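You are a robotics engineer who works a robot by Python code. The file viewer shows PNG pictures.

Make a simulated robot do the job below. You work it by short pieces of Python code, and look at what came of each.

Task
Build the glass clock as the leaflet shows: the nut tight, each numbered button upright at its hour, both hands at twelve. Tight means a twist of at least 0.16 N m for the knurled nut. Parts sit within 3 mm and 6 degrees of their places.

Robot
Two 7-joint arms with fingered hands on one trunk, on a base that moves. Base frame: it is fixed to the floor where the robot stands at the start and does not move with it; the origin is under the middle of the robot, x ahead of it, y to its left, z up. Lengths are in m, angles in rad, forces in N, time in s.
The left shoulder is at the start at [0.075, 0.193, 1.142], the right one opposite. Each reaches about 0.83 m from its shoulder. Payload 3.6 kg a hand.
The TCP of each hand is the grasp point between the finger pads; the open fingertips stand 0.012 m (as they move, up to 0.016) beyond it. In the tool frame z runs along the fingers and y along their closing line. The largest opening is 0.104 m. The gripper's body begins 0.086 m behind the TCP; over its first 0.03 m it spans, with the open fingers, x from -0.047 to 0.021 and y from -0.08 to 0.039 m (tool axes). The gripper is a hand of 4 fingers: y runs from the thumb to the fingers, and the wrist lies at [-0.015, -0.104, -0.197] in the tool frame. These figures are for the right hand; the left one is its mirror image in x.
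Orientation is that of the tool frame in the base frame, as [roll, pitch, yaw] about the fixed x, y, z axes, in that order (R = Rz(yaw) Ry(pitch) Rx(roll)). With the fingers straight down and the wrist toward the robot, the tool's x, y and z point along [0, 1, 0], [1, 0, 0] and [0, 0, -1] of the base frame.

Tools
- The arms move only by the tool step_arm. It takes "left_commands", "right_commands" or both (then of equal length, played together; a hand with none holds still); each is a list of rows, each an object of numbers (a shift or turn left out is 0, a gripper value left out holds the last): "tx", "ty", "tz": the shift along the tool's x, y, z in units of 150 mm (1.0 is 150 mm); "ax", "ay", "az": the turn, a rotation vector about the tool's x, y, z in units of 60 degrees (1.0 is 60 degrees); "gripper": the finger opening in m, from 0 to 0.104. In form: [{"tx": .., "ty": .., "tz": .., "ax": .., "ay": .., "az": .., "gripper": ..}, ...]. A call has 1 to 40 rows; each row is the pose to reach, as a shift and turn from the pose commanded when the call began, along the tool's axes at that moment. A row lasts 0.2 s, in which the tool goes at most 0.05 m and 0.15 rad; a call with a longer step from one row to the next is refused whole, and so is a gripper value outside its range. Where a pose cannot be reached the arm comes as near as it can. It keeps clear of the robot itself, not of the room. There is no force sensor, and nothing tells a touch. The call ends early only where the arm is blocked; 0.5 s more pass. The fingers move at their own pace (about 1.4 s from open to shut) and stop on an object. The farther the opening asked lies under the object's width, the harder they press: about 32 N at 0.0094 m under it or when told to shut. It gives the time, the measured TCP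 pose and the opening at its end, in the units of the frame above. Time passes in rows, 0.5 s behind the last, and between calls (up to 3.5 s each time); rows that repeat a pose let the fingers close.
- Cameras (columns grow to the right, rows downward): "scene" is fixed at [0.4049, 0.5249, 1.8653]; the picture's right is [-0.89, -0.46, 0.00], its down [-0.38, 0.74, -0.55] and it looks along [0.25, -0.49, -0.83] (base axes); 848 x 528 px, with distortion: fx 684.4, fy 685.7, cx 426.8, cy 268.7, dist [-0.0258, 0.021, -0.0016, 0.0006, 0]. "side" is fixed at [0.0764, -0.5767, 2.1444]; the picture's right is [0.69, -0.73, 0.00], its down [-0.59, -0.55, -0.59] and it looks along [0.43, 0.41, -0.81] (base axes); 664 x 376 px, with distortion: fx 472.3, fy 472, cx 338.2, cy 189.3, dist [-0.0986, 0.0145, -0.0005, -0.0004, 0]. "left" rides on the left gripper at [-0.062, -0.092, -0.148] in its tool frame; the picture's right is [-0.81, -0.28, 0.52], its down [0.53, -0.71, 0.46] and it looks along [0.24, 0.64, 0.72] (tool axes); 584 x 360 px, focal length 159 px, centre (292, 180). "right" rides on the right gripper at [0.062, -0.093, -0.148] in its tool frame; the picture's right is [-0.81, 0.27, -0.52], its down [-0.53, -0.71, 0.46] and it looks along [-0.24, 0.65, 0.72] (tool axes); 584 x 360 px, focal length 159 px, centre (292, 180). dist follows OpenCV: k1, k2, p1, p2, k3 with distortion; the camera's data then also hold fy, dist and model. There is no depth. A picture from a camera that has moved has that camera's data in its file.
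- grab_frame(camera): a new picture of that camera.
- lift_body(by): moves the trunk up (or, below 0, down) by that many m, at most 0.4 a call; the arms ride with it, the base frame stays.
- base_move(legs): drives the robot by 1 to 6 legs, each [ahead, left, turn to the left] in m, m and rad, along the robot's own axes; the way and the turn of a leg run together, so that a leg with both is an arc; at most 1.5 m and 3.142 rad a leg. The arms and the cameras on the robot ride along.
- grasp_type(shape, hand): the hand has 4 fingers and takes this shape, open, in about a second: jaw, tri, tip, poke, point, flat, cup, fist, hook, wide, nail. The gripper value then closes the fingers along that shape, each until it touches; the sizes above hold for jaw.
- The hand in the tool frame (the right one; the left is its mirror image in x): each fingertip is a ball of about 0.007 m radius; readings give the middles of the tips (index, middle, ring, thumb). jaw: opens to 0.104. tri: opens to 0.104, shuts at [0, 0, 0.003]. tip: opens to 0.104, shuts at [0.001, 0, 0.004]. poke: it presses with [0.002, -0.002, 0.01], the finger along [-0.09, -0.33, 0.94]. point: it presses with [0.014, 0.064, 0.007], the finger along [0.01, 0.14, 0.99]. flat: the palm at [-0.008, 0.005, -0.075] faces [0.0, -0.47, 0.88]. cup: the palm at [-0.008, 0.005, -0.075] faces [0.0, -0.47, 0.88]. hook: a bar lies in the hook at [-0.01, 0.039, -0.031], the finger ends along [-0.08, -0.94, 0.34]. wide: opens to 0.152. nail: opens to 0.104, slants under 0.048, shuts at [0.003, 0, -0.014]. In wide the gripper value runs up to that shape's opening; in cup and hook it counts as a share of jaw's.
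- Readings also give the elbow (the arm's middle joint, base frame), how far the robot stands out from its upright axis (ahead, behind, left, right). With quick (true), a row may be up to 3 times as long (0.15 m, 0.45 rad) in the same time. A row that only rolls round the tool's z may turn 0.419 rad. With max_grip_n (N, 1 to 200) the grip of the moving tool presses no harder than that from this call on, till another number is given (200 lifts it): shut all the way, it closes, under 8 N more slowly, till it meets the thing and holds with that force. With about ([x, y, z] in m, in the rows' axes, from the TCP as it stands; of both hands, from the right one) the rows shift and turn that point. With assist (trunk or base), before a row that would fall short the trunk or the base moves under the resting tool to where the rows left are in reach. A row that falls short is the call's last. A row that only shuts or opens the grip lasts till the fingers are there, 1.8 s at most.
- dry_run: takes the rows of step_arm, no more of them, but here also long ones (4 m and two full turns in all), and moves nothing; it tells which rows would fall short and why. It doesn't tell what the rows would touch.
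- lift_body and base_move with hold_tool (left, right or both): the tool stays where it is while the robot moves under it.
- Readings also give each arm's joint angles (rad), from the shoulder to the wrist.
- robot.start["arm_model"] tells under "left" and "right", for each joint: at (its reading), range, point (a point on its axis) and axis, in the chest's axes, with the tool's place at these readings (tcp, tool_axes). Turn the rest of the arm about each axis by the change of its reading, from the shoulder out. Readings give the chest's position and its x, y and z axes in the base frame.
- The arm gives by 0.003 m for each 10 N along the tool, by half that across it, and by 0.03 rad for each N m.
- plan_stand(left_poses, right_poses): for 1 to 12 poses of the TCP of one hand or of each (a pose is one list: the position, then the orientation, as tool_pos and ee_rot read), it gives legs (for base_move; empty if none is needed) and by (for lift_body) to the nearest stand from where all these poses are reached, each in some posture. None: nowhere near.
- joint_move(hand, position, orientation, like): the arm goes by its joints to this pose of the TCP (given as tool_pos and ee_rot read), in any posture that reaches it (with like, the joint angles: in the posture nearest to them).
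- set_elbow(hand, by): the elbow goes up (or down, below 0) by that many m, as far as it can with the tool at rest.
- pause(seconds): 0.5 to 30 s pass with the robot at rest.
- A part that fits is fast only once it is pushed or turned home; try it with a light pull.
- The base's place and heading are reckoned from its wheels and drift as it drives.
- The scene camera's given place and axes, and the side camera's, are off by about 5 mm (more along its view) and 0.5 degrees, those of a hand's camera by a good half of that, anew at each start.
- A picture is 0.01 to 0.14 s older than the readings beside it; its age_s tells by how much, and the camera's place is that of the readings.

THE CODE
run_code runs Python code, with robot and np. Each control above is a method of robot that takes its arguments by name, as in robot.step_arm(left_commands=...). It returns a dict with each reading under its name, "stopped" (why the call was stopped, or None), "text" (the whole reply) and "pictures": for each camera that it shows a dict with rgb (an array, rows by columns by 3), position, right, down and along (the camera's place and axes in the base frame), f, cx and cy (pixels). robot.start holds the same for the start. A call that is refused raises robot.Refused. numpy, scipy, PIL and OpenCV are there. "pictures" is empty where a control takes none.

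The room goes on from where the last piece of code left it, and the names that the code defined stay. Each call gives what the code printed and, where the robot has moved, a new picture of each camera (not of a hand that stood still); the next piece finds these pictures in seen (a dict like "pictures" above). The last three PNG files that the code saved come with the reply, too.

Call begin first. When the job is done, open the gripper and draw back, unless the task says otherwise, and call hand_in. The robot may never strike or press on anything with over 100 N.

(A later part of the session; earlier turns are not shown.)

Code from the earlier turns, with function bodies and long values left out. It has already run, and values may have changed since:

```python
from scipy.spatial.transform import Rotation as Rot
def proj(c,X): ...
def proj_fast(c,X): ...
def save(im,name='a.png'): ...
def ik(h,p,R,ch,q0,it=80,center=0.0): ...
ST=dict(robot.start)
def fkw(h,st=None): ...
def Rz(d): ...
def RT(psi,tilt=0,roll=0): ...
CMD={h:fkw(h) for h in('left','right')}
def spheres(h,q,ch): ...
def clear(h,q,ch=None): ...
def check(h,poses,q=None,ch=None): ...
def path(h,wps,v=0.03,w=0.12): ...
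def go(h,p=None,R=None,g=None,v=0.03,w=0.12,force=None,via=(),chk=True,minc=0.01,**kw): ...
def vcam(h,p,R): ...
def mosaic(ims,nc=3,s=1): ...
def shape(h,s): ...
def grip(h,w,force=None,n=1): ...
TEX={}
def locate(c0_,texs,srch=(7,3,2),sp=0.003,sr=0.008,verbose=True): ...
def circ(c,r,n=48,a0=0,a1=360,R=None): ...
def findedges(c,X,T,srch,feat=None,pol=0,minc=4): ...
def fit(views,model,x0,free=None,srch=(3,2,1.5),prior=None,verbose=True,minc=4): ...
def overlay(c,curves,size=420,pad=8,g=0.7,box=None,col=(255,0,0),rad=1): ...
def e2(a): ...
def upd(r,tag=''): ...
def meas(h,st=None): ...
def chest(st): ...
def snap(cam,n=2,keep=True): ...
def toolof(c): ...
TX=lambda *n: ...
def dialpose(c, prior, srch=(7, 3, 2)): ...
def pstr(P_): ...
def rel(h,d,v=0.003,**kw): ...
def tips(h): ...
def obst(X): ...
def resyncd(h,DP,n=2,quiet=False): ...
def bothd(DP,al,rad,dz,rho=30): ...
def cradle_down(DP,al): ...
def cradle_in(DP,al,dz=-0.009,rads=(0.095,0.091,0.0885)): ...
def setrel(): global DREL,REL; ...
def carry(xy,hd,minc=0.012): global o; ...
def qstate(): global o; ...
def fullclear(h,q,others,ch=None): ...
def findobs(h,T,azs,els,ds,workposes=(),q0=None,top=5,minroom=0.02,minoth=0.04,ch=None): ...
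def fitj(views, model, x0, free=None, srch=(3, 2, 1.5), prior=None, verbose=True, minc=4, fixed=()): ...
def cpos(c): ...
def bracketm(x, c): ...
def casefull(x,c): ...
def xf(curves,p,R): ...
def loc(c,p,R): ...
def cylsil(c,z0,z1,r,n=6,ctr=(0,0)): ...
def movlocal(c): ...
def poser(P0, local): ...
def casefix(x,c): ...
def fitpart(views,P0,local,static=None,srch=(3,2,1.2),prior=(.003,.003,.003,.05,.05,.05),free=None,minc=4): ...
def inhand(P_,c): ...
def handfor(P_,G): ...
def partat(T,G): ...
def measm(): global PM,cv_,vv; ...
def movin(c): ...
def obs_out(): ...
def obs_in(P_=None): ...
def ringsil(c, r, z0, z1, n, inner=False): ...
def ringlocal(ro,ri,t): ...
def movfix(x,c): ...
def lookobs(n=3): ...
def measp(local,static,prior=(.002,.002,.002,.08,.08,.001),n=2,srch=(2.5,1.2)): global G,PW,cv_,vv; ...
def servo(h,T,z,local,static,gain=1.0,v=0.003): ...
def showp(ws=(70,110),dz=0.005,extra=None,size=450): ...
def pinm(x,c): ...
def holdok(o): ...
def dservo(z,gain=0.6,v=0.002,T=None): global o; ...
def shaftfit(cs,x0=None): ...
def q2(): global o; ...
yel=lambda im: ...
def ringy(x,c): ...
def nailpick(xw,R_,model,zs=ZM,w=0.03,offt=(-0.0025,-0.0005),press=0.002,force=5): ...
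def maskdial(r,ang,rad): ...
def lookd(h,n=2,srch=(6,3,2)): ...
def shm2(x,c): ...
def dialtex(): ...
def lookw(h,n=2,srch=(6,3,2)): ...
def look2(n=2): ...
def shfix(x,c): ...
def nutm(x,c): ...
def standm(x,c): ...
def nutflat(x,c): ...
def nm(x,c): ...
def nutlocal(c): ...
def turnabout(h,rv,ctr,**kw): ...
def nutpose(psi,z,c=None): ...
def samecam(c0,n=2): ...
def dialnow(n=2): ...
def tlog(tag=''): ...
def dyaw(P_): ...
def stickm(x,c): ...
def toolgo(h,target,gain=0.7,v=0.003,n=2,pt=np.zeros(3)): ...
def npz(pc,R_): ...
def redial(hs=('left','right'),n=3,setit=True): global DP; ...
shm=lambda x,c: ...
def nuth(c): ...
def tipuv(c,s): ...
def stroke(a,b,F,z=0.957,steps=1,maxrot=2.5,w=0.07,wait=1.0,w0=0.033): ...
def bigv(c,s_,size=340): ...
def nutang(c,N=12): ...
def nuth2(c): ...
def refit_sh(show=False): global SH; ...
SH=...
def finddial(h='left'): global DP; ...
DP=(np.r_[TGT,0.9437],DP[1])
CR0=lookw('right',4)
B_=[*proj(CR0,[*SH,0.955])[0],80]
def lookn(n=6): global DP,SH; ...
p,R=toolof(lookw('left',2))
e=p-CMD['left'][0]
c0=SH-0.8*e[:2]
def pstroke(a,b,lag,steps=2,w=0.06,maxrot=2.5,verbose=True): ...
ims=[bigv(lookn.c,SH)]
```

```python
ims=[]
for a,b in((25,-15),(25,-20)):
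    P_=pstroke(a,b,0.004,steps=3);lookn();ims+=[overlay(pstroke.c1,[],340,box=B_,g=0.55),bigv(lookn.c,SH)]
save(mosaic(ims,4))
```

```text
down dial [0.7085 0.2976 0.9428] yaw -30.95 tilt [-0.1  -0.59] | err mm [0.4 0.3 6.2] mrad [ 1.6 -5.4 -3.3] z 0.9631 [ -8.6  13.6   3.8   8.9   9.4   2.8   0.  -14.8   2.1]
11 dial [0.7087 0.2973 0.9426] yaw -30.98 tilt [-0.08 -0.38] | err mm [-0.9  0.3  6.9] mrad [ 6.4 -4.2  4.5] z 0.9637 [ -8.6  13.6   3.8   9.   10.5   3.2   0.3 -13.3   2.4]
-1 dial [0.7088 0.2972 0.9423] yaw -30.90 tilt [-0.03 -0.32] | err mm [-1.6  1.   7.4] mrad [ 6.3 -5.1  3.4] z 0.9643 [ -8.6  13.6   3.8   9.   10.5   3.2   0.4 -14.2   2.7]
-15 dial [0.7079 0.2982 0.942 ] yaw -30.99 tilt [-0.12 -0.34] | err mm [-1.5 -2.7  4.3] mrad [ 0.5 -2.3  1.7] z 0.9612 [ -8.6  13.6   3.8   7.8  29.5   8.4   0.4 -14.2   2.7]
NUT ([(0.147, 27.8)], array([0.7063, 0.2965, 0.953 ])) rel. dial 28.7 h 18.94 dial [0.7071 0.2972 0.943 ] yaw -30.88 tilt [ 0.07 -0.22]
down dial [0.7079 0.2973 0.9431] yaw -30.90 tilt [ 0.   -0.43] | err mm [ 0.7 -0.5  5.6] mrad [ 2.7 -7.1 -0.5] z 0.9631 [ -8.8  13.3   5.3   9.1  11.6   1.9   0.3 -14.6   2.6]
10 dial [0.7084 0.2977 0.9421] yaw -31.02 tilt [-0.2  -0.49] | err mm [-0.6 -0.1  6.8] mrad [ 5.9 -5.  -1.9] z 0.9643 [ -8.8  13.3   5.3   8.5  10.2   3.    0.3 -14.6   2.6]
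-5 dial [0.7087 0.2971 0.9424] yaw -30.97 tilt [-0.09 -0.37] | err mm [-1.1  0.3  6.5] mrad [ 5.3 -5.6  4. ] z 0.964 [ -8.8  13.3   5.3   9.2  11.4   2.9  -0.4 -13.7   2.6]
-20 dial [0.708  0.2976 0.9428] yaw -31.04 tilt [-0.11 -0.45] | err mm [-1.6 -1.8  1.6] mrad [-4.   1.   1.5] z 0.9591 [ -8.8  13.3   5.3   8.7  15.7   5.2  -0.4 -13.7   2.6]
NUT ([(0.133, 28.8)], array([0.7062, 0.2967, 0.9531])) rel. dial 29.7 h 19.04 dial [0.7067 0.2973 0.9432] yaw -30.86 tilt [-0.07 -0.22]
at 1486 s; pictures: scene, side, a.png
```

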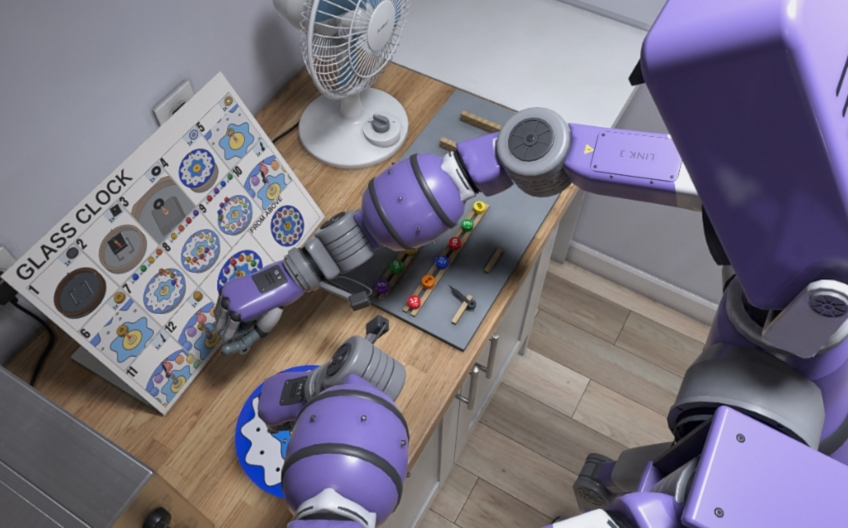

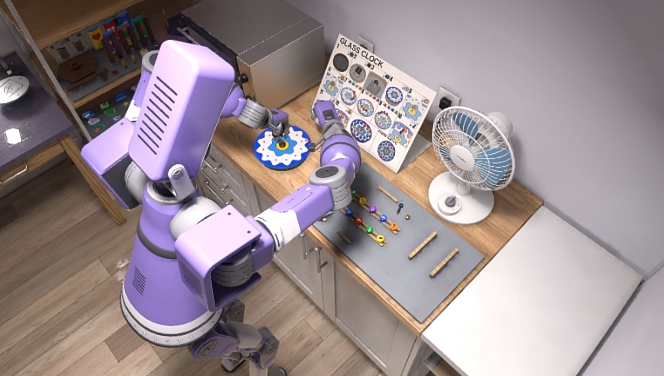

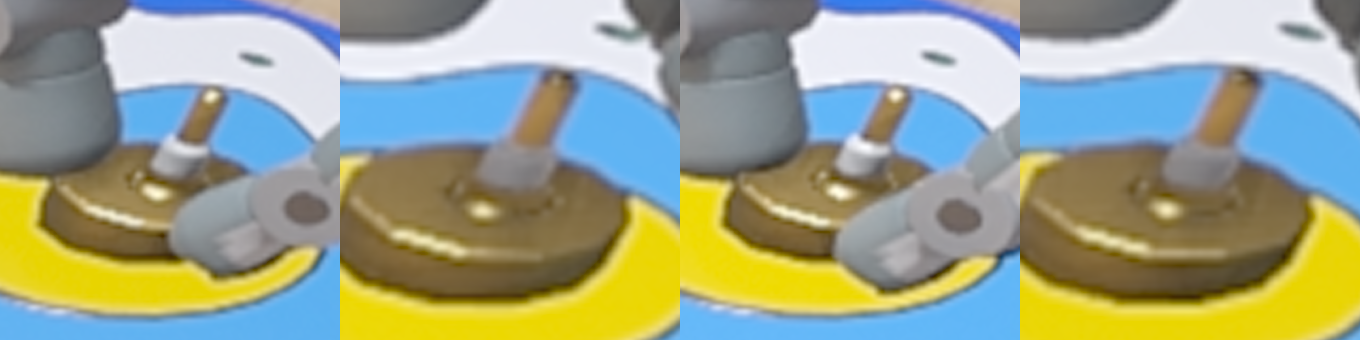

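```python
CT=np.array([-0.0003,-0.002,0])
def stroke(a,b,F,z=0.957,steps=1,maxrot=2.5,w=0.07,wait=1.0,w0=0.033):
    go('left',*nutpose(a,z+0.025),via=[(np.r_[CMD['left'][0][:2],max(z+0.025,CMD['left'][0][2])],None)],g=w0,force=F,v=0.008,w=0.14,chk=False);grip('left',w0,n=1)
    go('left',*nutpose(a,z+0.005),v=0.006,chk=False)
    p,R=toolof(lookw('left',2));e=p-CMD['left'][0];c0=SH-0.8*e[:2];zc=z-e[2]
    for k in range(3):
        go('left',*nutpose(a,zc,c0),v=0.003,chk=False)
        grip('left',0.0,force=F,n=2);upd(robot.pause(seconds=wait))
        if ST['left_grip_width']<0.024: break
        print('retry');grip('left',w0+0.004,n=1);rel('left',[0,0,0.004],v=0.003);grip('left',w0,n=1);zc+=0.0005
    P_=tlog('shut %.4f'%ST['left_grip_width']);y0=dyaw(P_);stroke.c0=dialnow.c
    for ps in np.linspace(a,b,steps+1)[1:]:
        go('left',*nutpose(ps,zc,c0),w=w,chk=False);P_=tlog('%d %.4f'%(ps,ST['left_grip_width']))
        if P_ is None or abs(dyaw(P_)-y0)>maxrot or toolof(tlog.cl)[0][2]>z+0.004 or np.linalg.norm(P_[0][:2]-lookn.p0[:2])>0.003: break
    stroke.c1=dialnow.c
    if ST['left_grip_width']<0.002 and (P_ is None or np.linalg.norm(P_[0][:2]-lookn.p0[:2])>0.005): rel('left',[0,0,0.03],v=0.005)
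    grip('left',w0,n=1);rel('left',[0,0,0.006],v=0.003);return P_
ims=[]
for a,b,F in((20,6,6),(20,6,6)):
    P_=stroke(a,b,F,z=0.9566,steps=1);lookn();ims+=[overlay(stroke.c1,[],340,box=B_,g=0.55),bigv(lookn.c,SH)]
save(mosaic(ims,4))
```

```text
shut 0.0016 dial [0.7088 0.2971 0.9426] yaw -30.94 tilt [ 0.03 -0.41] | err mm [-2.3 -0.7  6.3] mrad [-5.3 -1.4 -3.3] z 0.9611 [ -9.9   6.7   4.3   9.2   7.7   5.3  -2.5 -10.7   3.2]
6 0.0026 dial [0.7084 0.2963 0.9429] yaw -30.88 tilt [ 0.02 -0.46] | err mm [-1.4  1.6  6.5] mrad [-3.8 -4.3  9.4] z 0.9614 [ -8.7   8.6   4.5   9.6   5.4   3.2  -5.6 -11.5   3.6]
NUT ([(0.129, 24.7)], array([0.7064, 0.2961, 0.953 ])) rel. dial 25.5 h 19.22 dial [0.7068 0.2972 0.9427] yaw -30.82 tilt [ 0.08 -0.28]
shut 0.0020 dial [0.708  0.2967 0.9427] yaw -30.52 tilt [ 0.02 -0.5 ] | err mm [-2.1  0.6  4.1] mrad [-0.6  2.  -1.1] z 0.9585 [-10.4   9.2   4.6   9.    5.8   3.   -2.7 -12.1   2.7]
6 0.0005 dial [0.7085 0.2959 0.9427] yaw -30.46 tilt [ 0.24 -0.41] | err mm [-0.8  2.8  6.7] mrad [ 2.   0.7 13.5] z 0.9611 [-10.    6.7   5.5   8.9   4.2   2.7  -4.4 -10.8   2.1]
NUT ([(0.151, 25.3)], array([0.7066, 0.2959, 0.953 ])) rel. dial 25.8 h 19.29 dial [0.7071 0.2963 0.9433] yaw -30.52 tilt [ 0.09 -0.2 ]
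at 1507 s; pictures: scene, left, side, a.png
```

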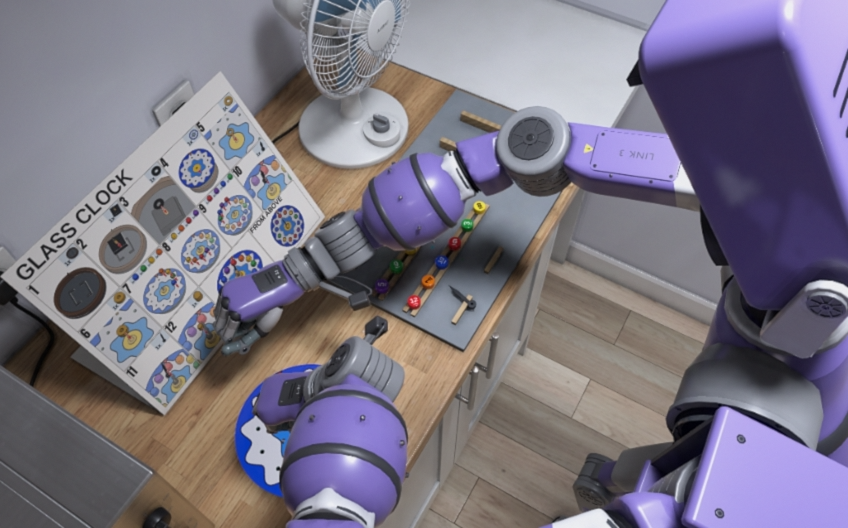

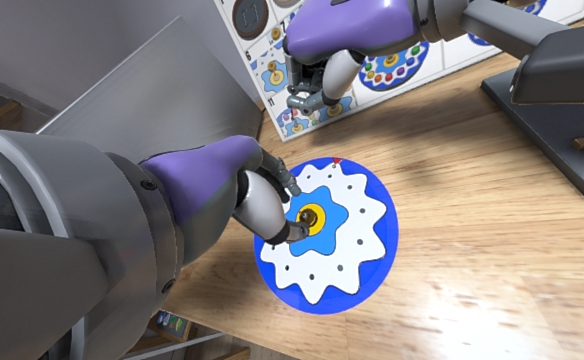

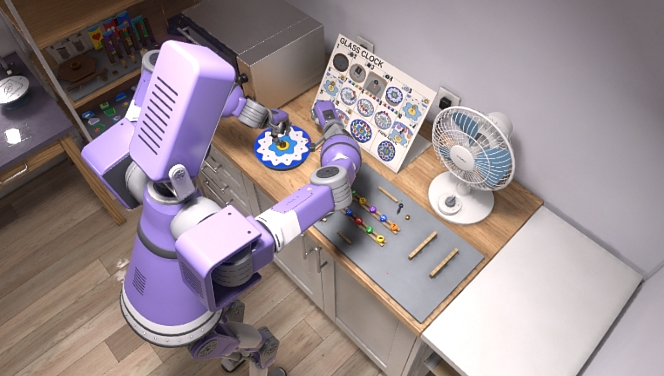

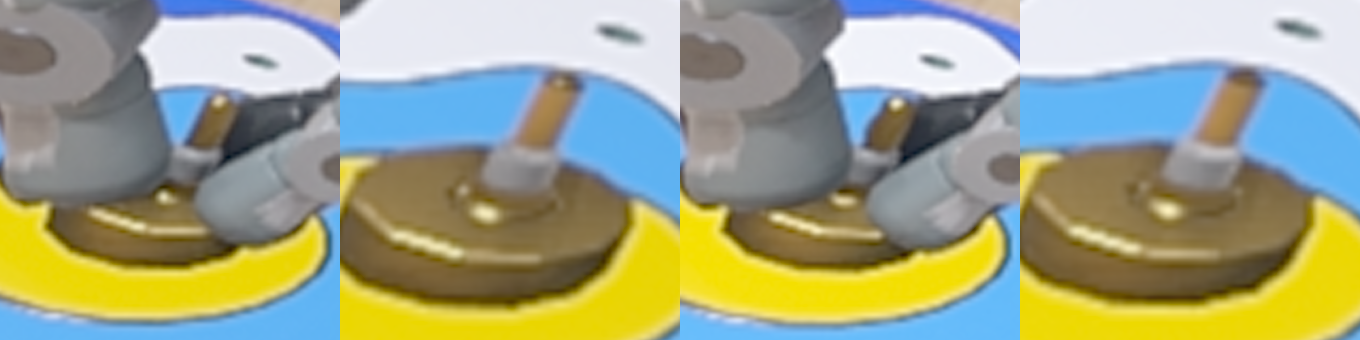

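```python
ch=chest(ST);CT=np.array([-0.0025,-0.0005,0])
others=[]
for ps in(20,-10,-45):
    q,e,m=ik('left',*nutpose(ps,0.9376),ch,ST['left_joint angles'],center=0.05);others.append(spheres('left',q,ch)[:2])
PK=np.array([0.002,-0.002,0.01]);out=[]
for phi in(-60,-75,-90,-105,-45):
  for psi in(30,45,60,75,90):
    for tilt in(10,25,40):
      for roll in(-30,-15,0,15):
        R=RT(psi,tilt,roll);cp=np.r_[DP[0][:2]+0.08*e2(np.radians(phi))[:2],0.9437];p=cp-R@PK
        v=vcam('right',p,R);uv=proj_fast(v,np.r_[SH,0.95][None])[0]
        if not(50<uv[0]<255 and 40<uv[1]<320): continue
        q,e,m=ik('right',p,R,ch,ST['right_joint angles'],it=40,center=0.08)
        if e>0.001 or m<0.15: continue
        X,rr,nm_=spheres('right',q,ch);oth=min((np.linalg.norm(X[:,None]-Y[None],axis=2)-rr[:,None]-r2[None]).min() for Y,r2 in others)
        d=np.array(v['position'])-np.r_[SH,0.95]
        out.append((round(oth,3),phi,psi,tilt,roll,uv.round(0).tolist(),round(float(np.linalg.norm(d)),3),round(np.degrees(np.arcsin(d[2]/np.linalg.norm(d)))),round(float(m),2),clear('right',q,ch)[0]))
out.sort(reverse=True)
for o_ in out[:25]:print(o_)
```

```text
(np.float64(0.028), -90, 45, 40, 15, [254.0, 181.0], 0.246, 15, 0.29, (-0.0, 'case/fing'))
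(np.float64(0.024), -75, 45, 40, 15, [243.0, 179.0], 0.233, 16, 0.33, (0.001, 'case/fing'))
(np.float64(0.019), -60, 45, 40, 15, [232.0, 180.0], 0.217, 17, 0.35, (0.001, 'case/fing'))
(np.float64(0.019), -75, 60, 40, 15, [254.0, 181.0], 0.246, 15, 0.56, (-0.0, 'case/fing'))
(np.float64(0.016), -75, 60, 40, 0, [251.0, 173.0], 0.235, 14, 0.28, (0.003, 'case/fing'))
(np.float64(0.015), -60, 60, 40, 15, [243.0, 179.0], 0.233, 16, 0.52, (0.001, 'case/fing'))
(np.float64(0.013), -45, 45, 40, 15, [222.0, 182.0], 0.199, 19, 0.36, (0.001, 'case/fing'))
(np.float64(0.013), -75, 45, 25, 15, [244.0, 173.0], 0.227, 28, 0.48, (-0.002, 'case/fing'))
(np.float64(0.011), -45, 60, 40, 15, [232.0, 179.0], 0.217, 17, 0.48, (0.001, 'case/fing'))
(np.float64(0.011), -60, 75, 40, 15, [254.0, 181.0], 0.246, 15, 0.29, (-0.0, 'case/fing'))
(np.float64(0.011), -60, 45, 25, 15, [232.0, 176.0], 0.213, 30, 0.54, (-0.001, 'case/fing'))
(np.float64(0.01), -45, 45, 25, 15, [222.0, 182.0], 0.198, 33, 0.59, (0.0, 'case/fing'))
(np.float64(0.009), -45, 75, 40, 15, [243.0, 179.0], 0.233, 16, 0.28, (0.0, 'case/fing'))
(np.float64(0.009), -60, 60, 40, 0, [241.0, 170.0], 0.219, 15, 0.29, (0.003, 'case/fing'))
(np.float64(0.007), -60, 75, 40, 0, [251.0, 173.0], 0.235, 14, 0.49, (0.003, 'case/fing'))
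(np.float64(0.006), -45, 60, 25, 15, [232.0, 176.0], 0.214, 30, 0.24, (-0.001, 'case/fing'))
(np.float64(0.006), -60, 60, 25, 15, [244.0, 173.0], 0.228, 28, 0.27, (-0.002, 'case/fing'))
(np.float64(0.004), -75, 45, 10, 15, [245.0, 168.0], 0.22, 41, 0.52, (-0.007, 'case/fing'))
(np.float64(0.003), -45, 60, 40, 0, [232.0, 170.0], 0.201, 16, 0.31, (0.003, 'case/fing'))
(np.float64(0.003), -60, 75, 40, -15, [251.0, 164.0], 0.222, 11, 0.2, (0.005, 'case/fing'))
(np.float64(0.002), -45, 75, 40, 0, [241.0, 170.0], 0.219, 15, 0.46, (0.003, 'case/fing'))
(np.float64(0.002), -90, 30, 10, 15, [246.0, 168.0], 0.22, 41, 0.33, (-0.007, 'case/fing'))
(np.float64(0.0), -45, 90, 40, 0, [251.0, 173.0], 0.235, 14, 0.26, (0.003, 'case/fing'))
(np.float64(-0.003), -60, 60, 25, 0, [245.0, 164.0], 0.213, 28, 0.47, (0.004, 'case/fing'))
(np.float64(-0.005), -45, 90, 40, -15, [251.0, 164.0], 0.222, 11, 0.42, (0.005, 'case/fing'))
at 1507 s; pictures: none, as the robot has not moved
```

```python
go('left',*nutpose(20,0.99),chk=False,v=0.01);shape('left','nail');grip('left',0.034,force=10,n=2)
cl,cr,x=refit_sh()
ims=[]
for a,b,F in((20,6,10),(20,6,10)):
    P_=stroke(a,b,F,z=0.9370,steps=1,w0=0.034,wait=0.5);lookn();ims+=[overlay(stroke.c1,[],340,box=B_,g=0.55),bigv(lookn.c,SH)]
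save(mosaic(ims,4))
```

```text
fit [0.70668, 0.29551, 0.95324, 0.0, 0.0, 0.0114, 0.0077, 0.004] sd(mm) [0.05 0.16 0.14] res 0.18 n 118
shut 0.0167 dial [0.7076 0.2963 0.9431] yaw -30.58 tilt [-0.06 -0.37] | err mm [-0.2 -0.7  3.2] mrad [-1.3 -6.2  1.1] z 0.9392 [ -3.   15.8 -11.9   9.1  -4.8 -47.8  -2.8 -21.  -12.7]
6 0.0153 dial [0.707  0.2977 0.9427] yaw -31.32 tilt [-0.15 -0.49] | err mm [-1.3 -4.5  1.9] mrad [-2.5 -4.5 -5.5] z 0.9379 [ -3.   15.2 -12.7   7.7  -2.7 -57.7  -5.2 -17.2 -15. ]
NUT ([(0.109, 25.2)], array([0.7058, 0.2952, 0.953 ])) rel. dial 26.4 h 19.03 dial [0.7065 0.2965 0.9423] yaw -31.16 tilt [ 0.08 -0.22]
shut 0.0182 dial [0.707  0.2967 0.943 ] yaw -31.29 tilt [-0.11 -0.45] | err mm [-0.9 -0.8  2.8] mrad [-1.6 -0.5 -0. ] z 0.9389 [ -2.3  16.7 -12.9   8.9  -4.5 -50.   -2.6 -19.8 -14.8]
6 0.0127 dial [0.7082 0.2933 0.9428] yaw -35.05 tilt [ 0.05 -0.73] | err mm [-1.6  1.4  0.3] mrad [-2.1 -4.7  3.2] z 0.9364 [ -2.3  11.6 -15.    7.9  -2.5 -58.   -3.5 -14.9 -16.3]
NUT ([(0.149, 19.8)], array([0.707 , 0.2928, 0.9527])) rel. dial 25.1 h 19.32 dial [0.7081 0.2931 0.943 ] yaw -35.32 tilt [ 0.25 -0.22]
at 1535 s; pictures: scene, left, side, a.png
```

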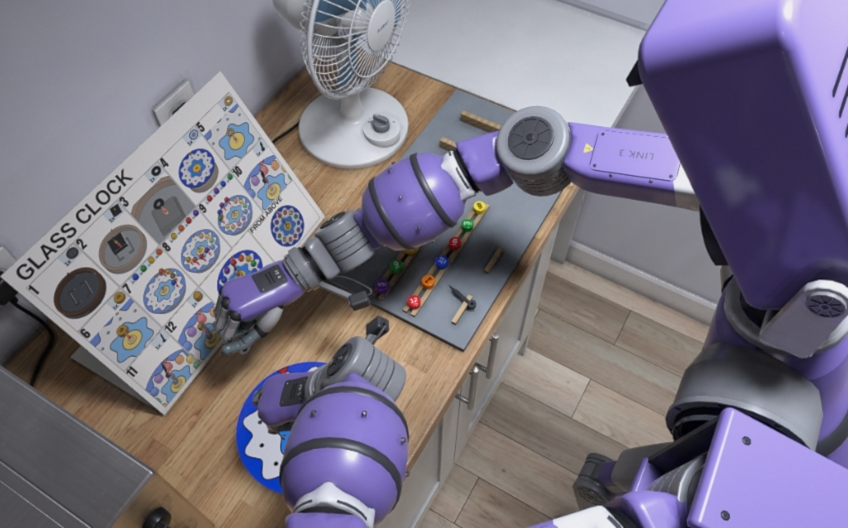

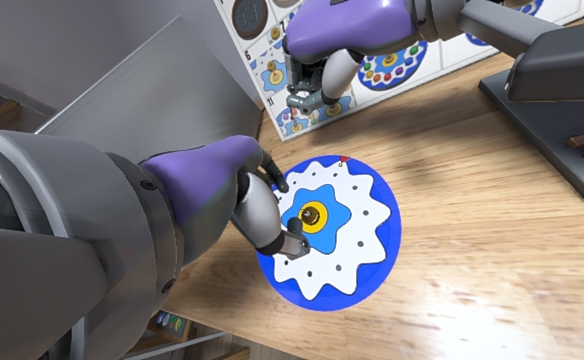

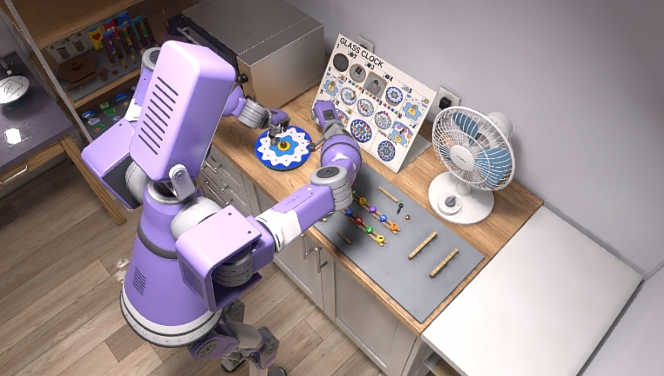

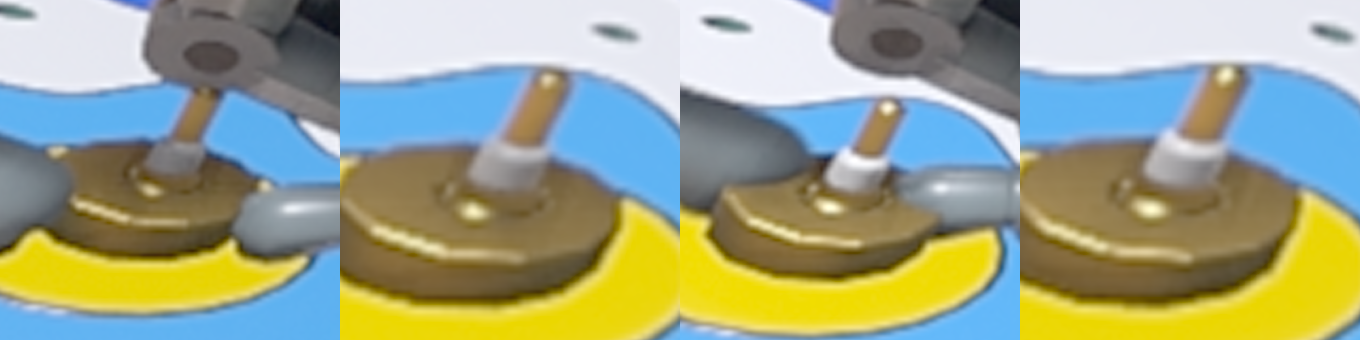

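```python
OBS2=CMD['right'];CR0=lookw('right',4)
def holdpose(dz=0.0,phi=-85,R_=RT(45,30,15)):
    cp=np.r_[DP[0][:2]+0.079*e2(np.radians(phi))[:2],0.9437+dz];return cp-R_@PK,R_
go('left',*nutpose(10,1.0),chk=False,v=0.01)
wp=[(OBS2[0]+[-0.02,-0.04,0.04],RT(52,35,8)),holdpose(0.06),holdpose(0.02)]
print(check('right',path('right',wp)))
go('right',*wp[0],v=0.02);shape('right','poke');print(ST['right_fingertips'])
go('right',*wp[2],via=[wp[1]],v=0.015,minc=-0.005)
cl,cr=look2(2);p,R=toolof(cr);eR=p-CMD['right'][0];print(cr['ok'],eR)
save(mosaic([overlay(cl,[circ(holdpose()[0]+R@PK,0.003,8)],500,box=[*proj(cl,p)[0],200]),overlay(cr,[circ(holdpose()[0]+R@PK,0.003,8)],500,box=[280,180,160])],2))
```

```text
{'err': np.float64(0.0), 'room': (0.019, 'case/fing'), 'other': (0.048, 'fing/palm'), 'q': array([ 1.25,  0.48, -1.43,  1.65, -2.53,  0.31, -2.43]), 'margin': 0.33}
[[0.0018, 0.0026, 0.0039], [-0.0089, -0.0027, -0.0424], [-0.0252, -0.0064, -0.051], [0.0101, 0.0005, -0.0405]]
True [-0.0008  0.0001  0.0033]
at 1541 s; pictures: scene, right, left, side, a.png
```

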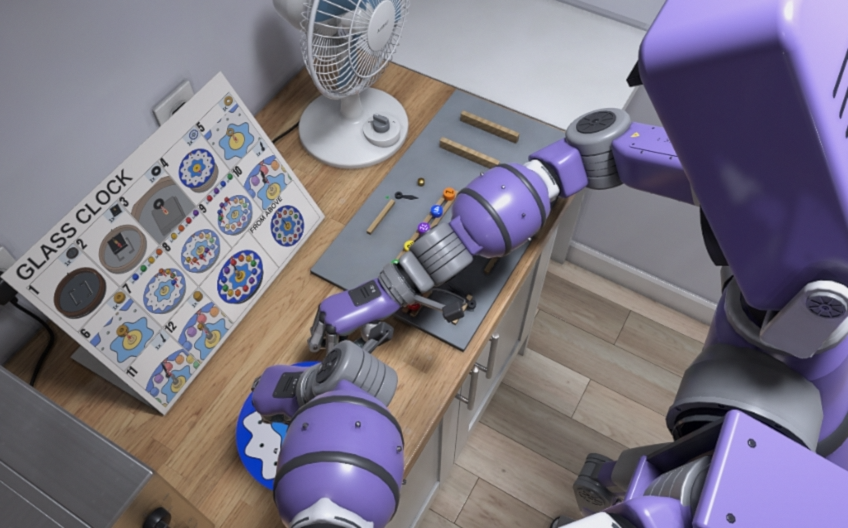

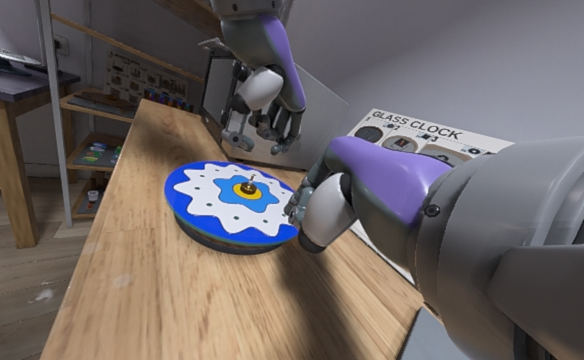

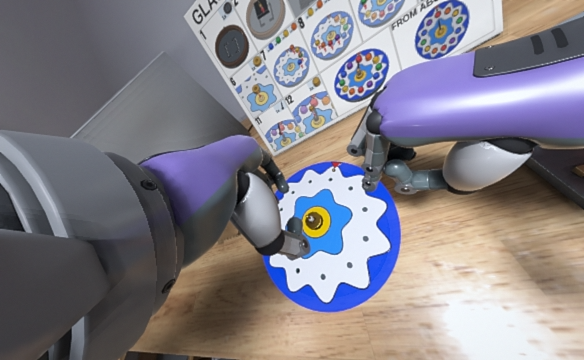

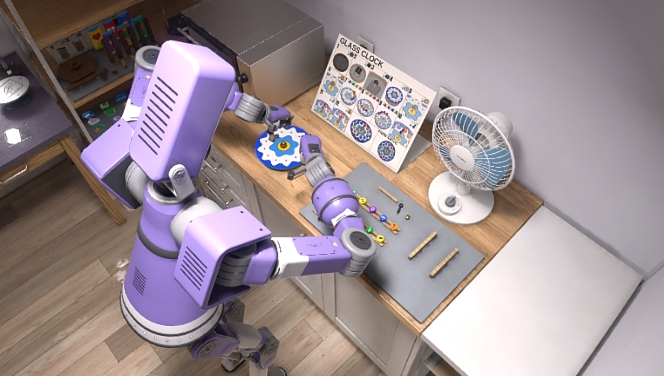

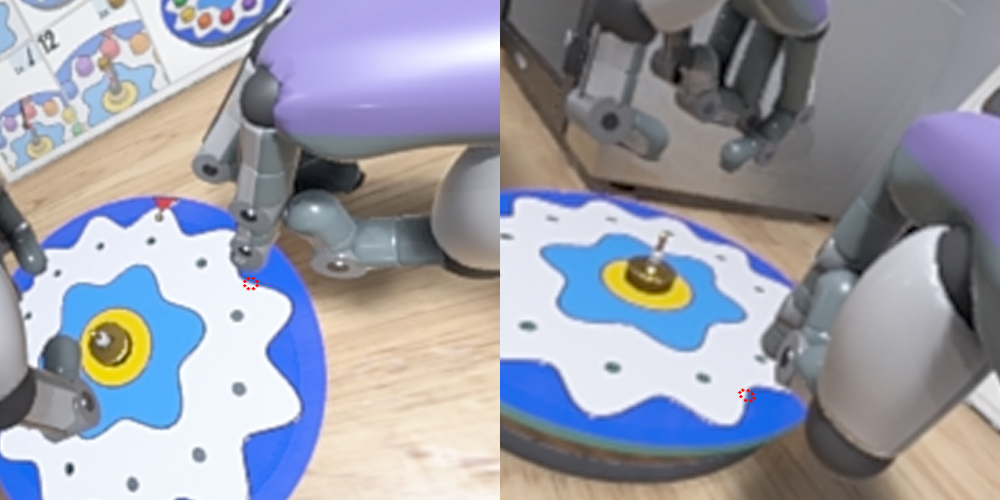

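```python
tipR=np.array([0.0018,0.0026,0.0039]);p,R=toolof(cr);h0=(p+R@tipR)[2]-0.9437;print(h0)
rel('right',[0,0,-(h0-0.010)],v=0.003)
for k in range(7):
    rel('right',[0,0,-0.0015],v=0.0015);c=lookw('right',2);p,R=toolof(c);lag=p[2]-CMD['right'][0][2]-eR[2]
    print(round((p+R@tipR)[2]-0.9437,4),'lag',round(lag,4),ST['right_fingertips'][0])
    if lag>0.0035: break
redial(('left',),setit=False)
print(clear('left',ST['left_joint angles']),check('left',path('left',[nutpose(15,0.9376),nutpose(-45,0.9376)])))
```

```text
0.030693705226952916
0.008 lag -0.0005 [0.0018, 0.0001, 0.0029]
0.007 lag 0.0 [0.0018, 0.0001, 0.0029]
0.0067 lag 0.0012 [0.0023, 0.0011, 0.0024]
0.0076 lag 0.0036 [0.0023, 0.0011, 0.0024]
left True [0.7081 0.2914 0.9424] yaw -35.72 tilt [-0.83  0.78]
((0.04, 'case/fing'), (0.057, 'fing/fing')) {'err': np.float64(0.0), 'room': (-0.022, 'case/fing'), 'other': (0.017, 'fing/fing'), 'q': array([ 1.74,  1.02, -1.92,  1.74,  1.48, -0.52, -0.06]), 'margin': 0.65}
at 1546 s; pictures: scene, right, side
```

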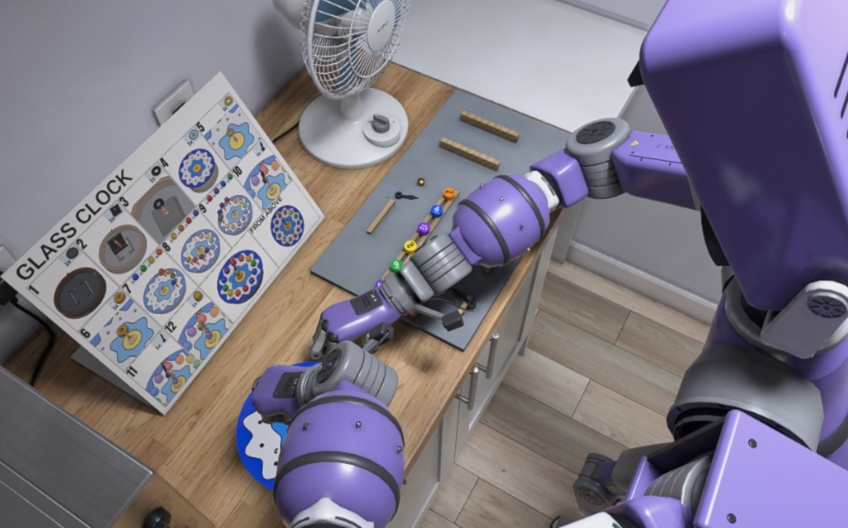

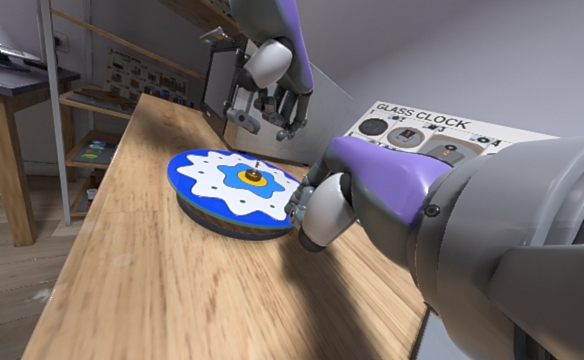

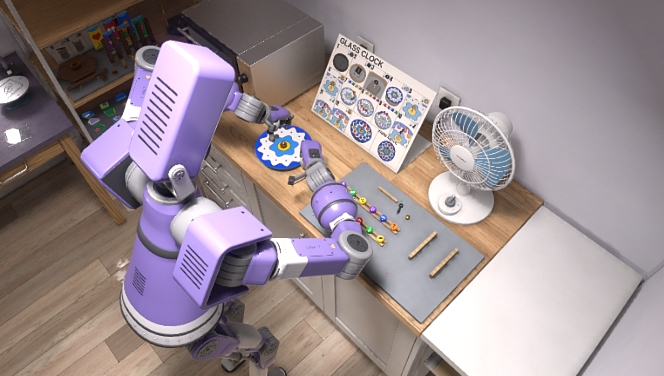

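```python
redial(('left',));redial(('left',))
def topang(c,N=12):
    x=fit([c],lambda x,c:[ringsil2(c,x)],[*DP[0][:2],0.953,0.0114],free=[0,1,3],srch=(3,2,1.2),prior=[.003,.003,.001,.0005],verbose=False)
    X,T=ringsil2(c,x,180);a=np.arctan2(X[:,1]-x[1],X[:,0]-x[0])
    uv,n,ok,b=findedges(c,X,T,1.2);u0=proj_fast(c,X);ur=(proj_fast(c,X+1e-3*np.c_[np.cos(a),np.sin(a),0*a])-u0);g=(ur*n).sum(1);d=((uv-u0)*n).sum(1)/g
    A=np.column_stack([np.cos(N*a),np.sin(N*a),np.ones_like(a)]+[f(k*a) for k in(1,2,3,4) for f in(np.cos,np.sin)]);ok&=b>15
    s=np.linalg.lstsq(A[ok],d[ok],rcond=None)[0];return round(float(np.hypot(*s[:2])),3),round(float(np.degrees(np.arctan2(s[1],s[0]))/N%(360/N)),1),x
def ringsil2(c,x,n=48):
    return xf([ringsil(loc(c,x[:3],np.eye(3)),x[3],-0.0077,0,n)],x[:3],np.eye(3))[0]
def lookt(n=5):
    global DP,SH
    R_=RT(-10);p=np.r_[SH,0.975]+R_@[0.055,0.085,0]
    go('left',p,R_,via=[(np.r_[CMD['left'][0][:2],max(0.975,CMD['left'][0][2])],None)],v=0.015,w=0.12,minc=-0.03)
    c=locate(snap('left',n),TX('leaf','counter'),srch=(6,3,2),sp=0.002,sr=0.005,verbose=False);P_=dialpose(c,DP);DP=(np.r_[P_[0][:2],0.9437],Rz(dyaw(P_)))
    c=locate(c,[dialtex(),TEX['leaf'],TEX['counter']],srch=(3,2),sp=0.002,sr=0.005,verbose=False)
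    amp,ang,x=topang(c);SH=x[:2].copy();lookt.c=c;print('NUT amp',amp,'ang',ang,'rel. dial %.1f'%((ang-dyaw(P_))%30),x.round(4),'dial',pstr(P_))
lookt();lookt()
save(overlay(lookt.c,[],500,box=[*proj(lookt.c,[*SH,0.953])[0],70]))
```

```text
left True [0.7081 0.2914 0.9424] yaw -35.72 tilt [-0.82  0.78]
left True [0.7081 0.2914 0.9424] yaw -35.71 tilt [-0.81  0.77]
NUT amp 0.123 ang 20.1 rel. dial 25.7 [0.7067 0.2913 0.953  0.011 ] dial [0.7076 0.2916 0.9439] yaw -35.62 tilt [0.16 0.09]
NUT amp 0.133 ang 20.3 rel. dial 25.9 [0.7066 0.2913 0.953  0.011 ] dial [0.7075 0.2916 0.944 ] yaw -35.61 tilt [0.26 0.07]
at 1549 s; pictures: scene, left, side, a.png
```

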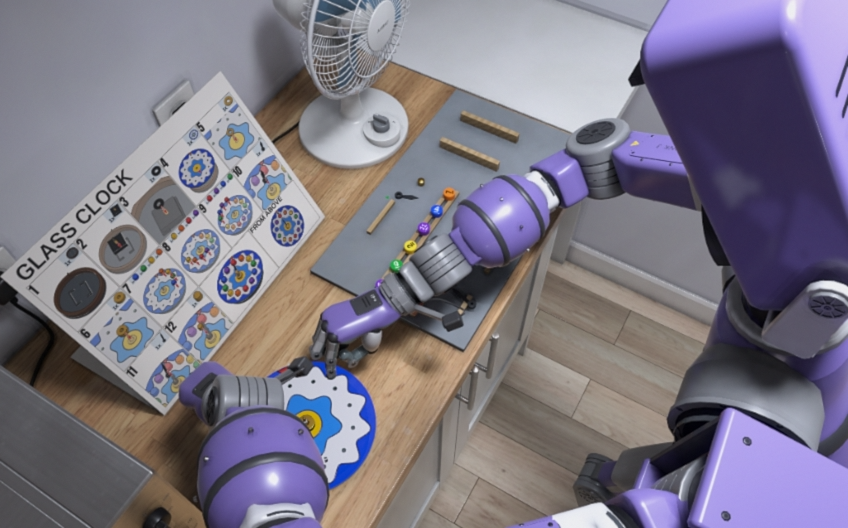

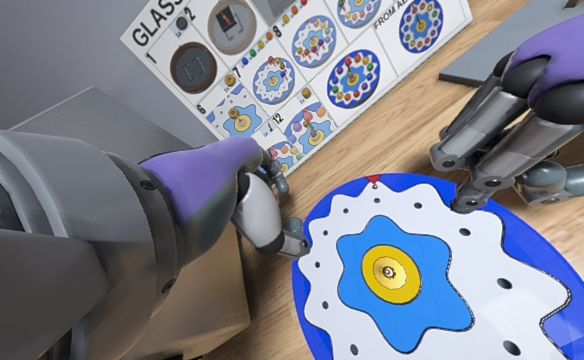

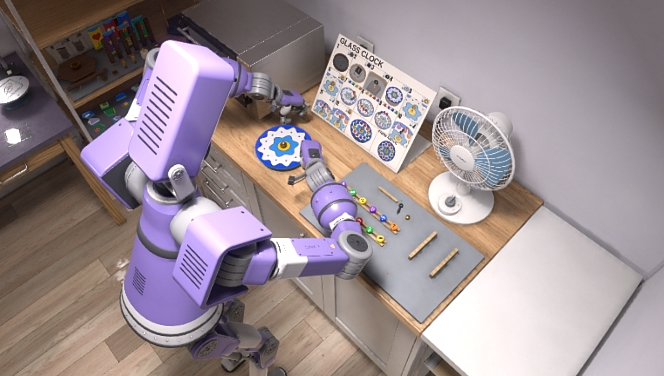

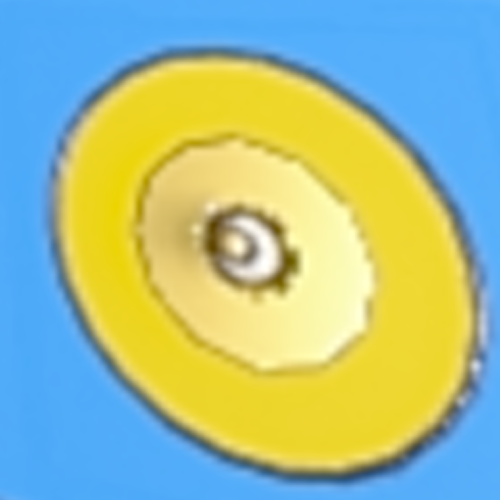

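```python
def tl2(tag=''):
    c=locate(snap('left',2),TX('leaf','counter'),srch=(6,3,2),sp=0.002,sr=0.005,verbose=False);P_=dialpose(c,DP);p,R=toolof(c);e=Rot.from_matrix(R@CMD['left'][1].T).as_rotvec()
    ej=Rot.from_matrix(fkw('left')[1]@CMD['left'][1].T).as_rotvec()[2];em=Rot.from_matrix(meas('left')[1]@CMD['left'][1].T).as_rotvec()[2]
    print(tag,'dial',None if P_ is None else (P_[0][:2].round(4),round(dyaw(P_),2)),'err',((p-CMD['left'][0])*1e3).round(1),'twist pic/jnt/read %.1f %.1f %.1f'%(e[2]*1e3,ej*1e3,em*1e3),'z',p[2].round(4),'w',ST['left_grip_width'],tips('left'));tl2.c=c;return P_
def hstroke(a,b,F,z=0.9368,steps=3,w=0.04,w0=0.034,shut=True):
    go('left',*nutpose(a,z+0.036),g=w0,force=F,v=0.015,w=0.12,chk=False)
    go('left',*nutpose(a,z+0.005),v=0.006,chk=False)
    p,R=toolof(lookw('left',2));e=p-CMD['left'][0];c0=SH-0.9*e[:2];zc=z-e[2]
    go('left',*nutpose(a,zc,c0),v=0.002,chk=False)
    p,R=toolof(lookw('left',2));print('nut in tool',((R.T@(np.r_[SH,0.953]-p))*1e3).round(1))
    if shut: grip('left',0.0,force=F,n=2)
    P_=tl2('shut');ims=[overlay(tl2.c,[],300,box=[290,205,60],g=0.55)]
    for ps in np.linspace(a,b,steps+1)[1:]:
        go('left',*nutpose(ps,zc,c0),w=w,chk=False);P_=tl2('%d'%ps)
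        if P_ is None or np.linalg.norm(P_[0][:2]-DP[0][:2])>0.004 or ST['left_grip_width']<0.003: break
    ims.append(overlay(tl2.c,[],300,box=[290,205,60],g=0.55))
    if ST['left_grip_width']<0.003: rel('left',[0,0,0.04],v=0.005)
    grip('left',w0,n=1);rel('left',[0,0,0.006],v=0.003);return ims
ims=hstroke(12,-12,16);lookt()
save(mosaic(ims+[overlay(lookt.c,[],300,box=[*proj(lookt.c,[*SH,0.953])[0],60])],3))
```

```text
nut in tool [ -1.7  -0.2 -15.5]
shut dial (array([0.708 , 0.2917]), np.float64(-35.75)) err [-1.3 -0.8  1.9] twist pic/jnt/read -3.2 -0.2 -0.1 z 0.9382 w 0.0264 [ -1.4  20.6 -13.   -1.3 -20.9 -14.9]
4 dial (array([0.7081, 0.2917]), np.float64(-35.77)) err [-1.3 -2.7  1.2] twist pic/jnt/read -2.9 -1.9 1.5 z 0.9375 w 0.0196 [ -1.6  17.8 -13.   -2.8 -17.7 -14.2]
-4 dial (array([0.708 , 0.2918]), np.float64(-35.63)) err [-0.4 -2.9  2.9] twist pic/jnt/read -5.2 -2.1 -3.8 z 0.9392 w 0.0152 [ -2.4  15.4 -12.   -4.2 -20.1 -13.6]
-12 dial (array([0.7079, 0.2917]), np.float64(-35.61)) err [-0.9 -4.3  3.5] twist pic/jnt/read 0.4 3.3 3.8 z 0.9398 w 0.0124 [ -2.3  15.3 -10.8  -6.6 -18.4 -13.2]
NUT amp 0.108 ang 19.8 rel. dial 25.5 [0.7067 0.2914 0.953  0.011 ] dial [0.7076 0.2917 0.9438] yaw -35.65 tilt [ 0.21 -0.01]
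at 1563 s; pictures: scene, side, a.png
```

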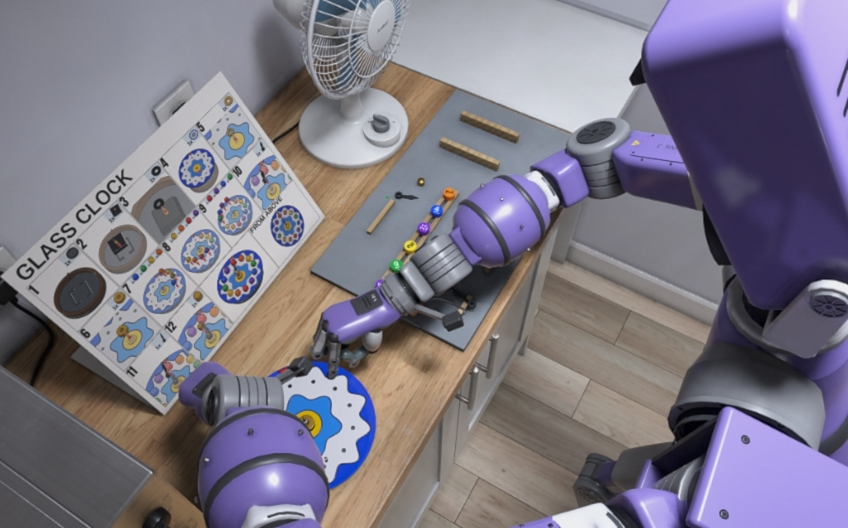

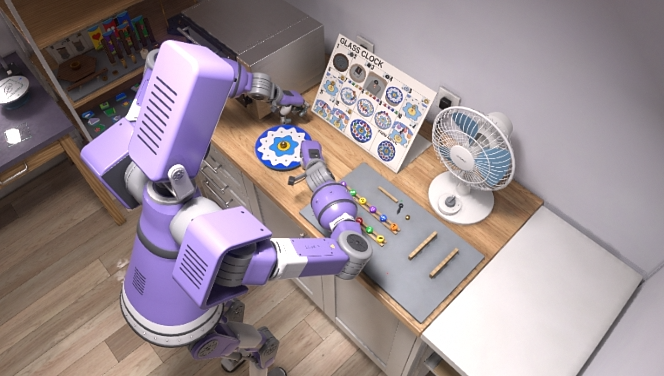

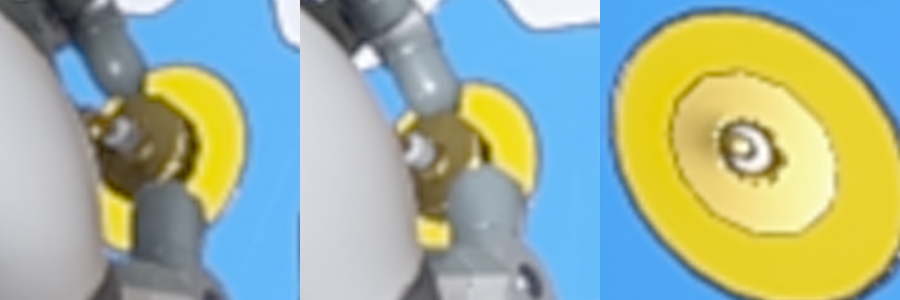

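```python
go('left',*nutpose(12,1.0),v=0.015,chk=False);shape('left','tip');CT=np.array([0,-0.0005,0])
go('left',*nutpose(12,0.99),g=0.03,force=20,chk=False);grip('left',0.03,n=1)
go('left',*nutpose(12,0.962),v=0.006,chk=False)
p,R=toolof(lookw('left',2));e=p-CMD['left'][0];c0=SH-0.9*e[:2];zc=0.9566-e[2]
go('left',*nutpose(12,zc,c0),v=0.002,chk=False)
p,R=toolof(lookw('left',2));print('nut in tool',((R.T@(np.r_[SH,0.953]-p))*1e3).round(1))
ims=[]
def pic2(): ims.extend([overlay(tl2.c,[],300,box=[292,210,60],g=0.55),overlay(snap('right',2),[],300,box=[*proj(lookw('right',1),[*SH,0.953])[0],50],g=0.55)])
grip('left',0.021,n=2);tl2('0.021');pic2()
go('left',*nutpose(12,zc-0.005,c0),v=0.002,chk=False);tl2('pressed');pic2()
grip('left',0.015,n=3);tl2('0.015');pic2()
grip('left',0.010,n=3);tl2('0.010');pic2()
save(mosaic(ims,4))
```

```text
nut in tool [-0.9 -1.1  4.1]
0.021 dial (array([0.7086, 0.2919]), np.float64(-35.81)) err [-1.2 -1.5  2.6] twist pic/jnt/read -1.1 2.0 0.9 z 0.9583 w 0.0222 [ -1.4  17.    3.7  -1.3 -18.1   3.4]
pressed dial (array([0.7083, 0.2919]), np.float64(-35.86)) err [ 0.1 -2.7  5.9] twist pic/jnt/read -2.9 -1.6 -2.1 z 0.9565 w 0.0227 [ -3.1  16.1   3.3  -1.3 -19.    3.3]
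0.015 dial (array([0.7089, 0.2921]), np.float64(-36.05)) err [-0.1 -4.2 10.9] twist pic/jnt/read -2.4 -0.5 0.9 z 0.9615 w 0.0161 [ -1.9  11.7   3.2  -1.2 -12.3   2. ]
0.010 dial (array([0.7085, 0.292 ]), np.float64(-35.9)) err [ 0.1 -1.4 11.7] twist pic/jnt/read 1.6 4.1 3.9 z 0.9623 w 0.0125 [ -2.   10.4   3.2  -1.2 -12.3   2. ]
at 1577 s; pictures: scene, left, side, a.png
```

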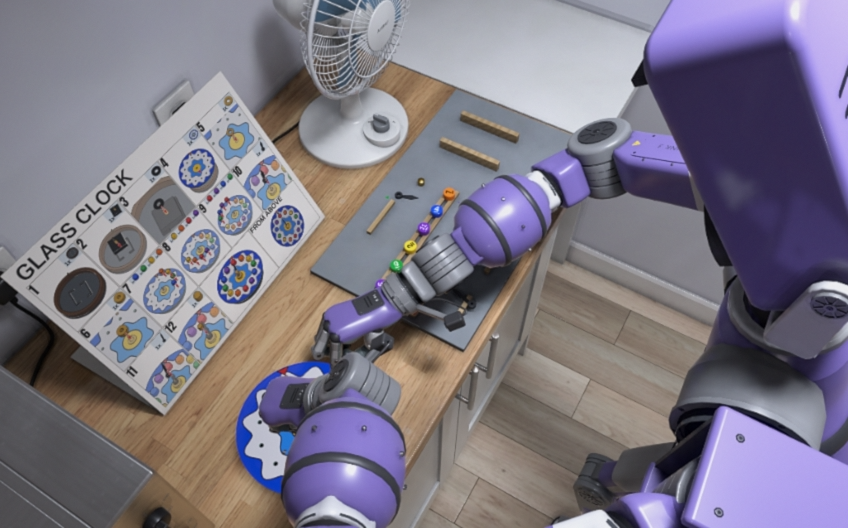

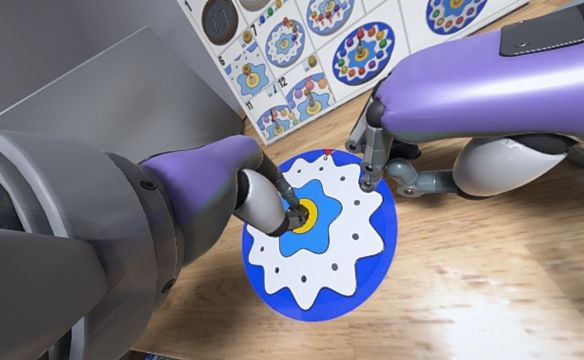

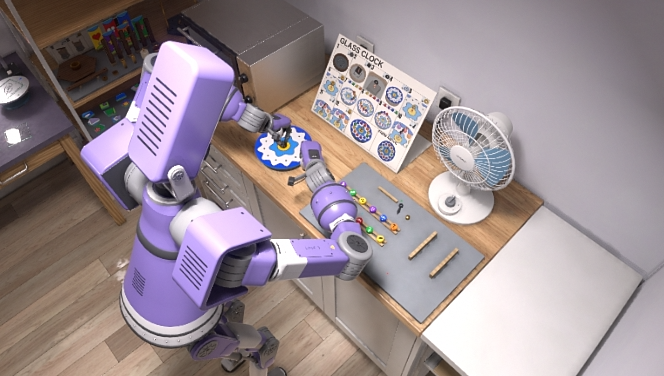

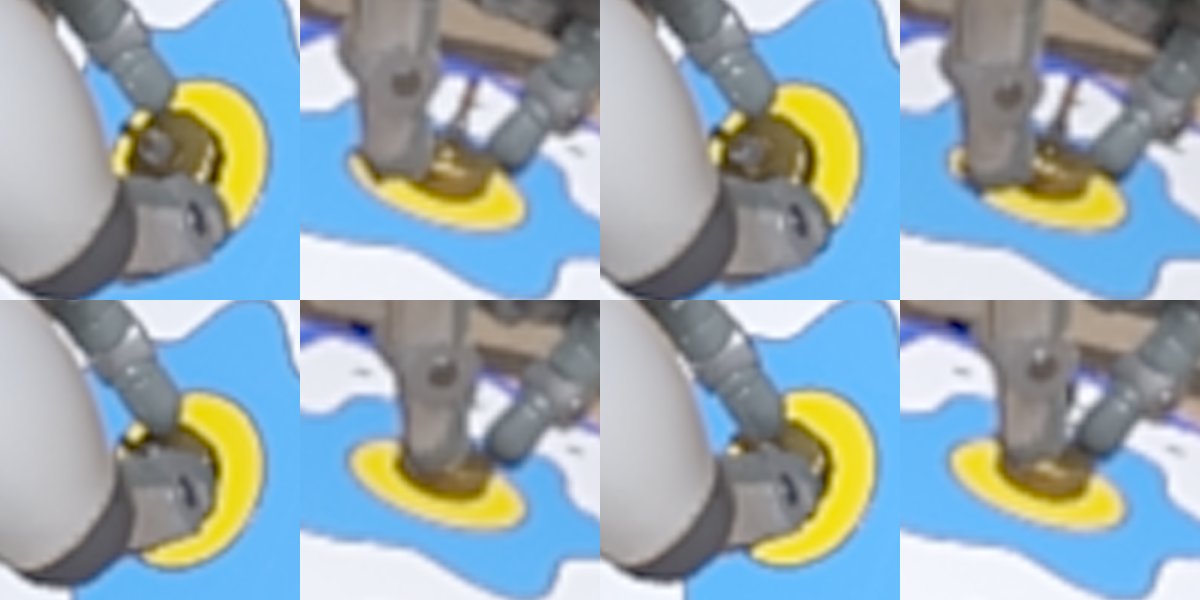

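```python
go('left',*nutpose(12,0.995,c0),v=0.005,chk=False);grip('left',0.03,n=1);lookt()
def errl():
    c=locate(snap('left',2),TX('leaf','counter'),srch=(6,3,2),sp=0.002,sr=0.005,verbose=False);p,R=toolof(c);return p,R,p-CMD['left'][0],Rot.from_matrix(R@CMD['left'][1].T).as_rotvec()
FP=np.array([0.835,0.36])
print(check('left',path('left',[(np.r_[FP,0.97],RT(-10)),(np.r_[FP,0.922],RT(-10))])))
for s_ in('flat','point','hook','poke'):
    go('left',[0.80,0.34,1.03],RT(-10),v=0.02);shape('left',s_);print(s_,ST['left_fingertips'])
```

```text
NUT amp 0.142 ang 20.7 rel. dial 26.3 [0.7069 0.2915 0.953  0.011 ] dial [0.7078 0.2917 0.9439] yaw -35.64 tilt [ 0.39 -0.05]
{'err': np.float64(0.0), 'room': (0.008, 'oven/fore'), 'other': (0.072, 'cam/fing'), 'q': array([ 1.7 ,  0.77, -1.91,  1.24,  1.28, -0.54,  0.54]), 'margin': 0.65}
flat [[-0.0108, 0.0924, -0.0206], [0.0115, 0.1029, -0.0153], [0.0325, 0.0917, -0.0187], [-0.0457, 0.0546, -0.0472]]
point [[-0.0146, 0.0668, -0.0026], [0.0095, -0.0074, -0.0516], [0.0251, -0.0108, -0.0571], [-0.0183, 0.0336, -0.027]]
hook [[-0.0074, 0.035, -0.0149], [0.0101, 0.039, -0.0076], [0.0278, 0.032, -0.015], [-0.0485, 0.0502, -0.0432]]
poke [[-0.0021, -0.0009, 0.0032], [0.0094, -0.002, -0.0403], [0.0247, -0.0075, -0.0492], [-0.0182, 0.0025, -0.0367]]
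at 1591 s; pictures: scene, left, side
```

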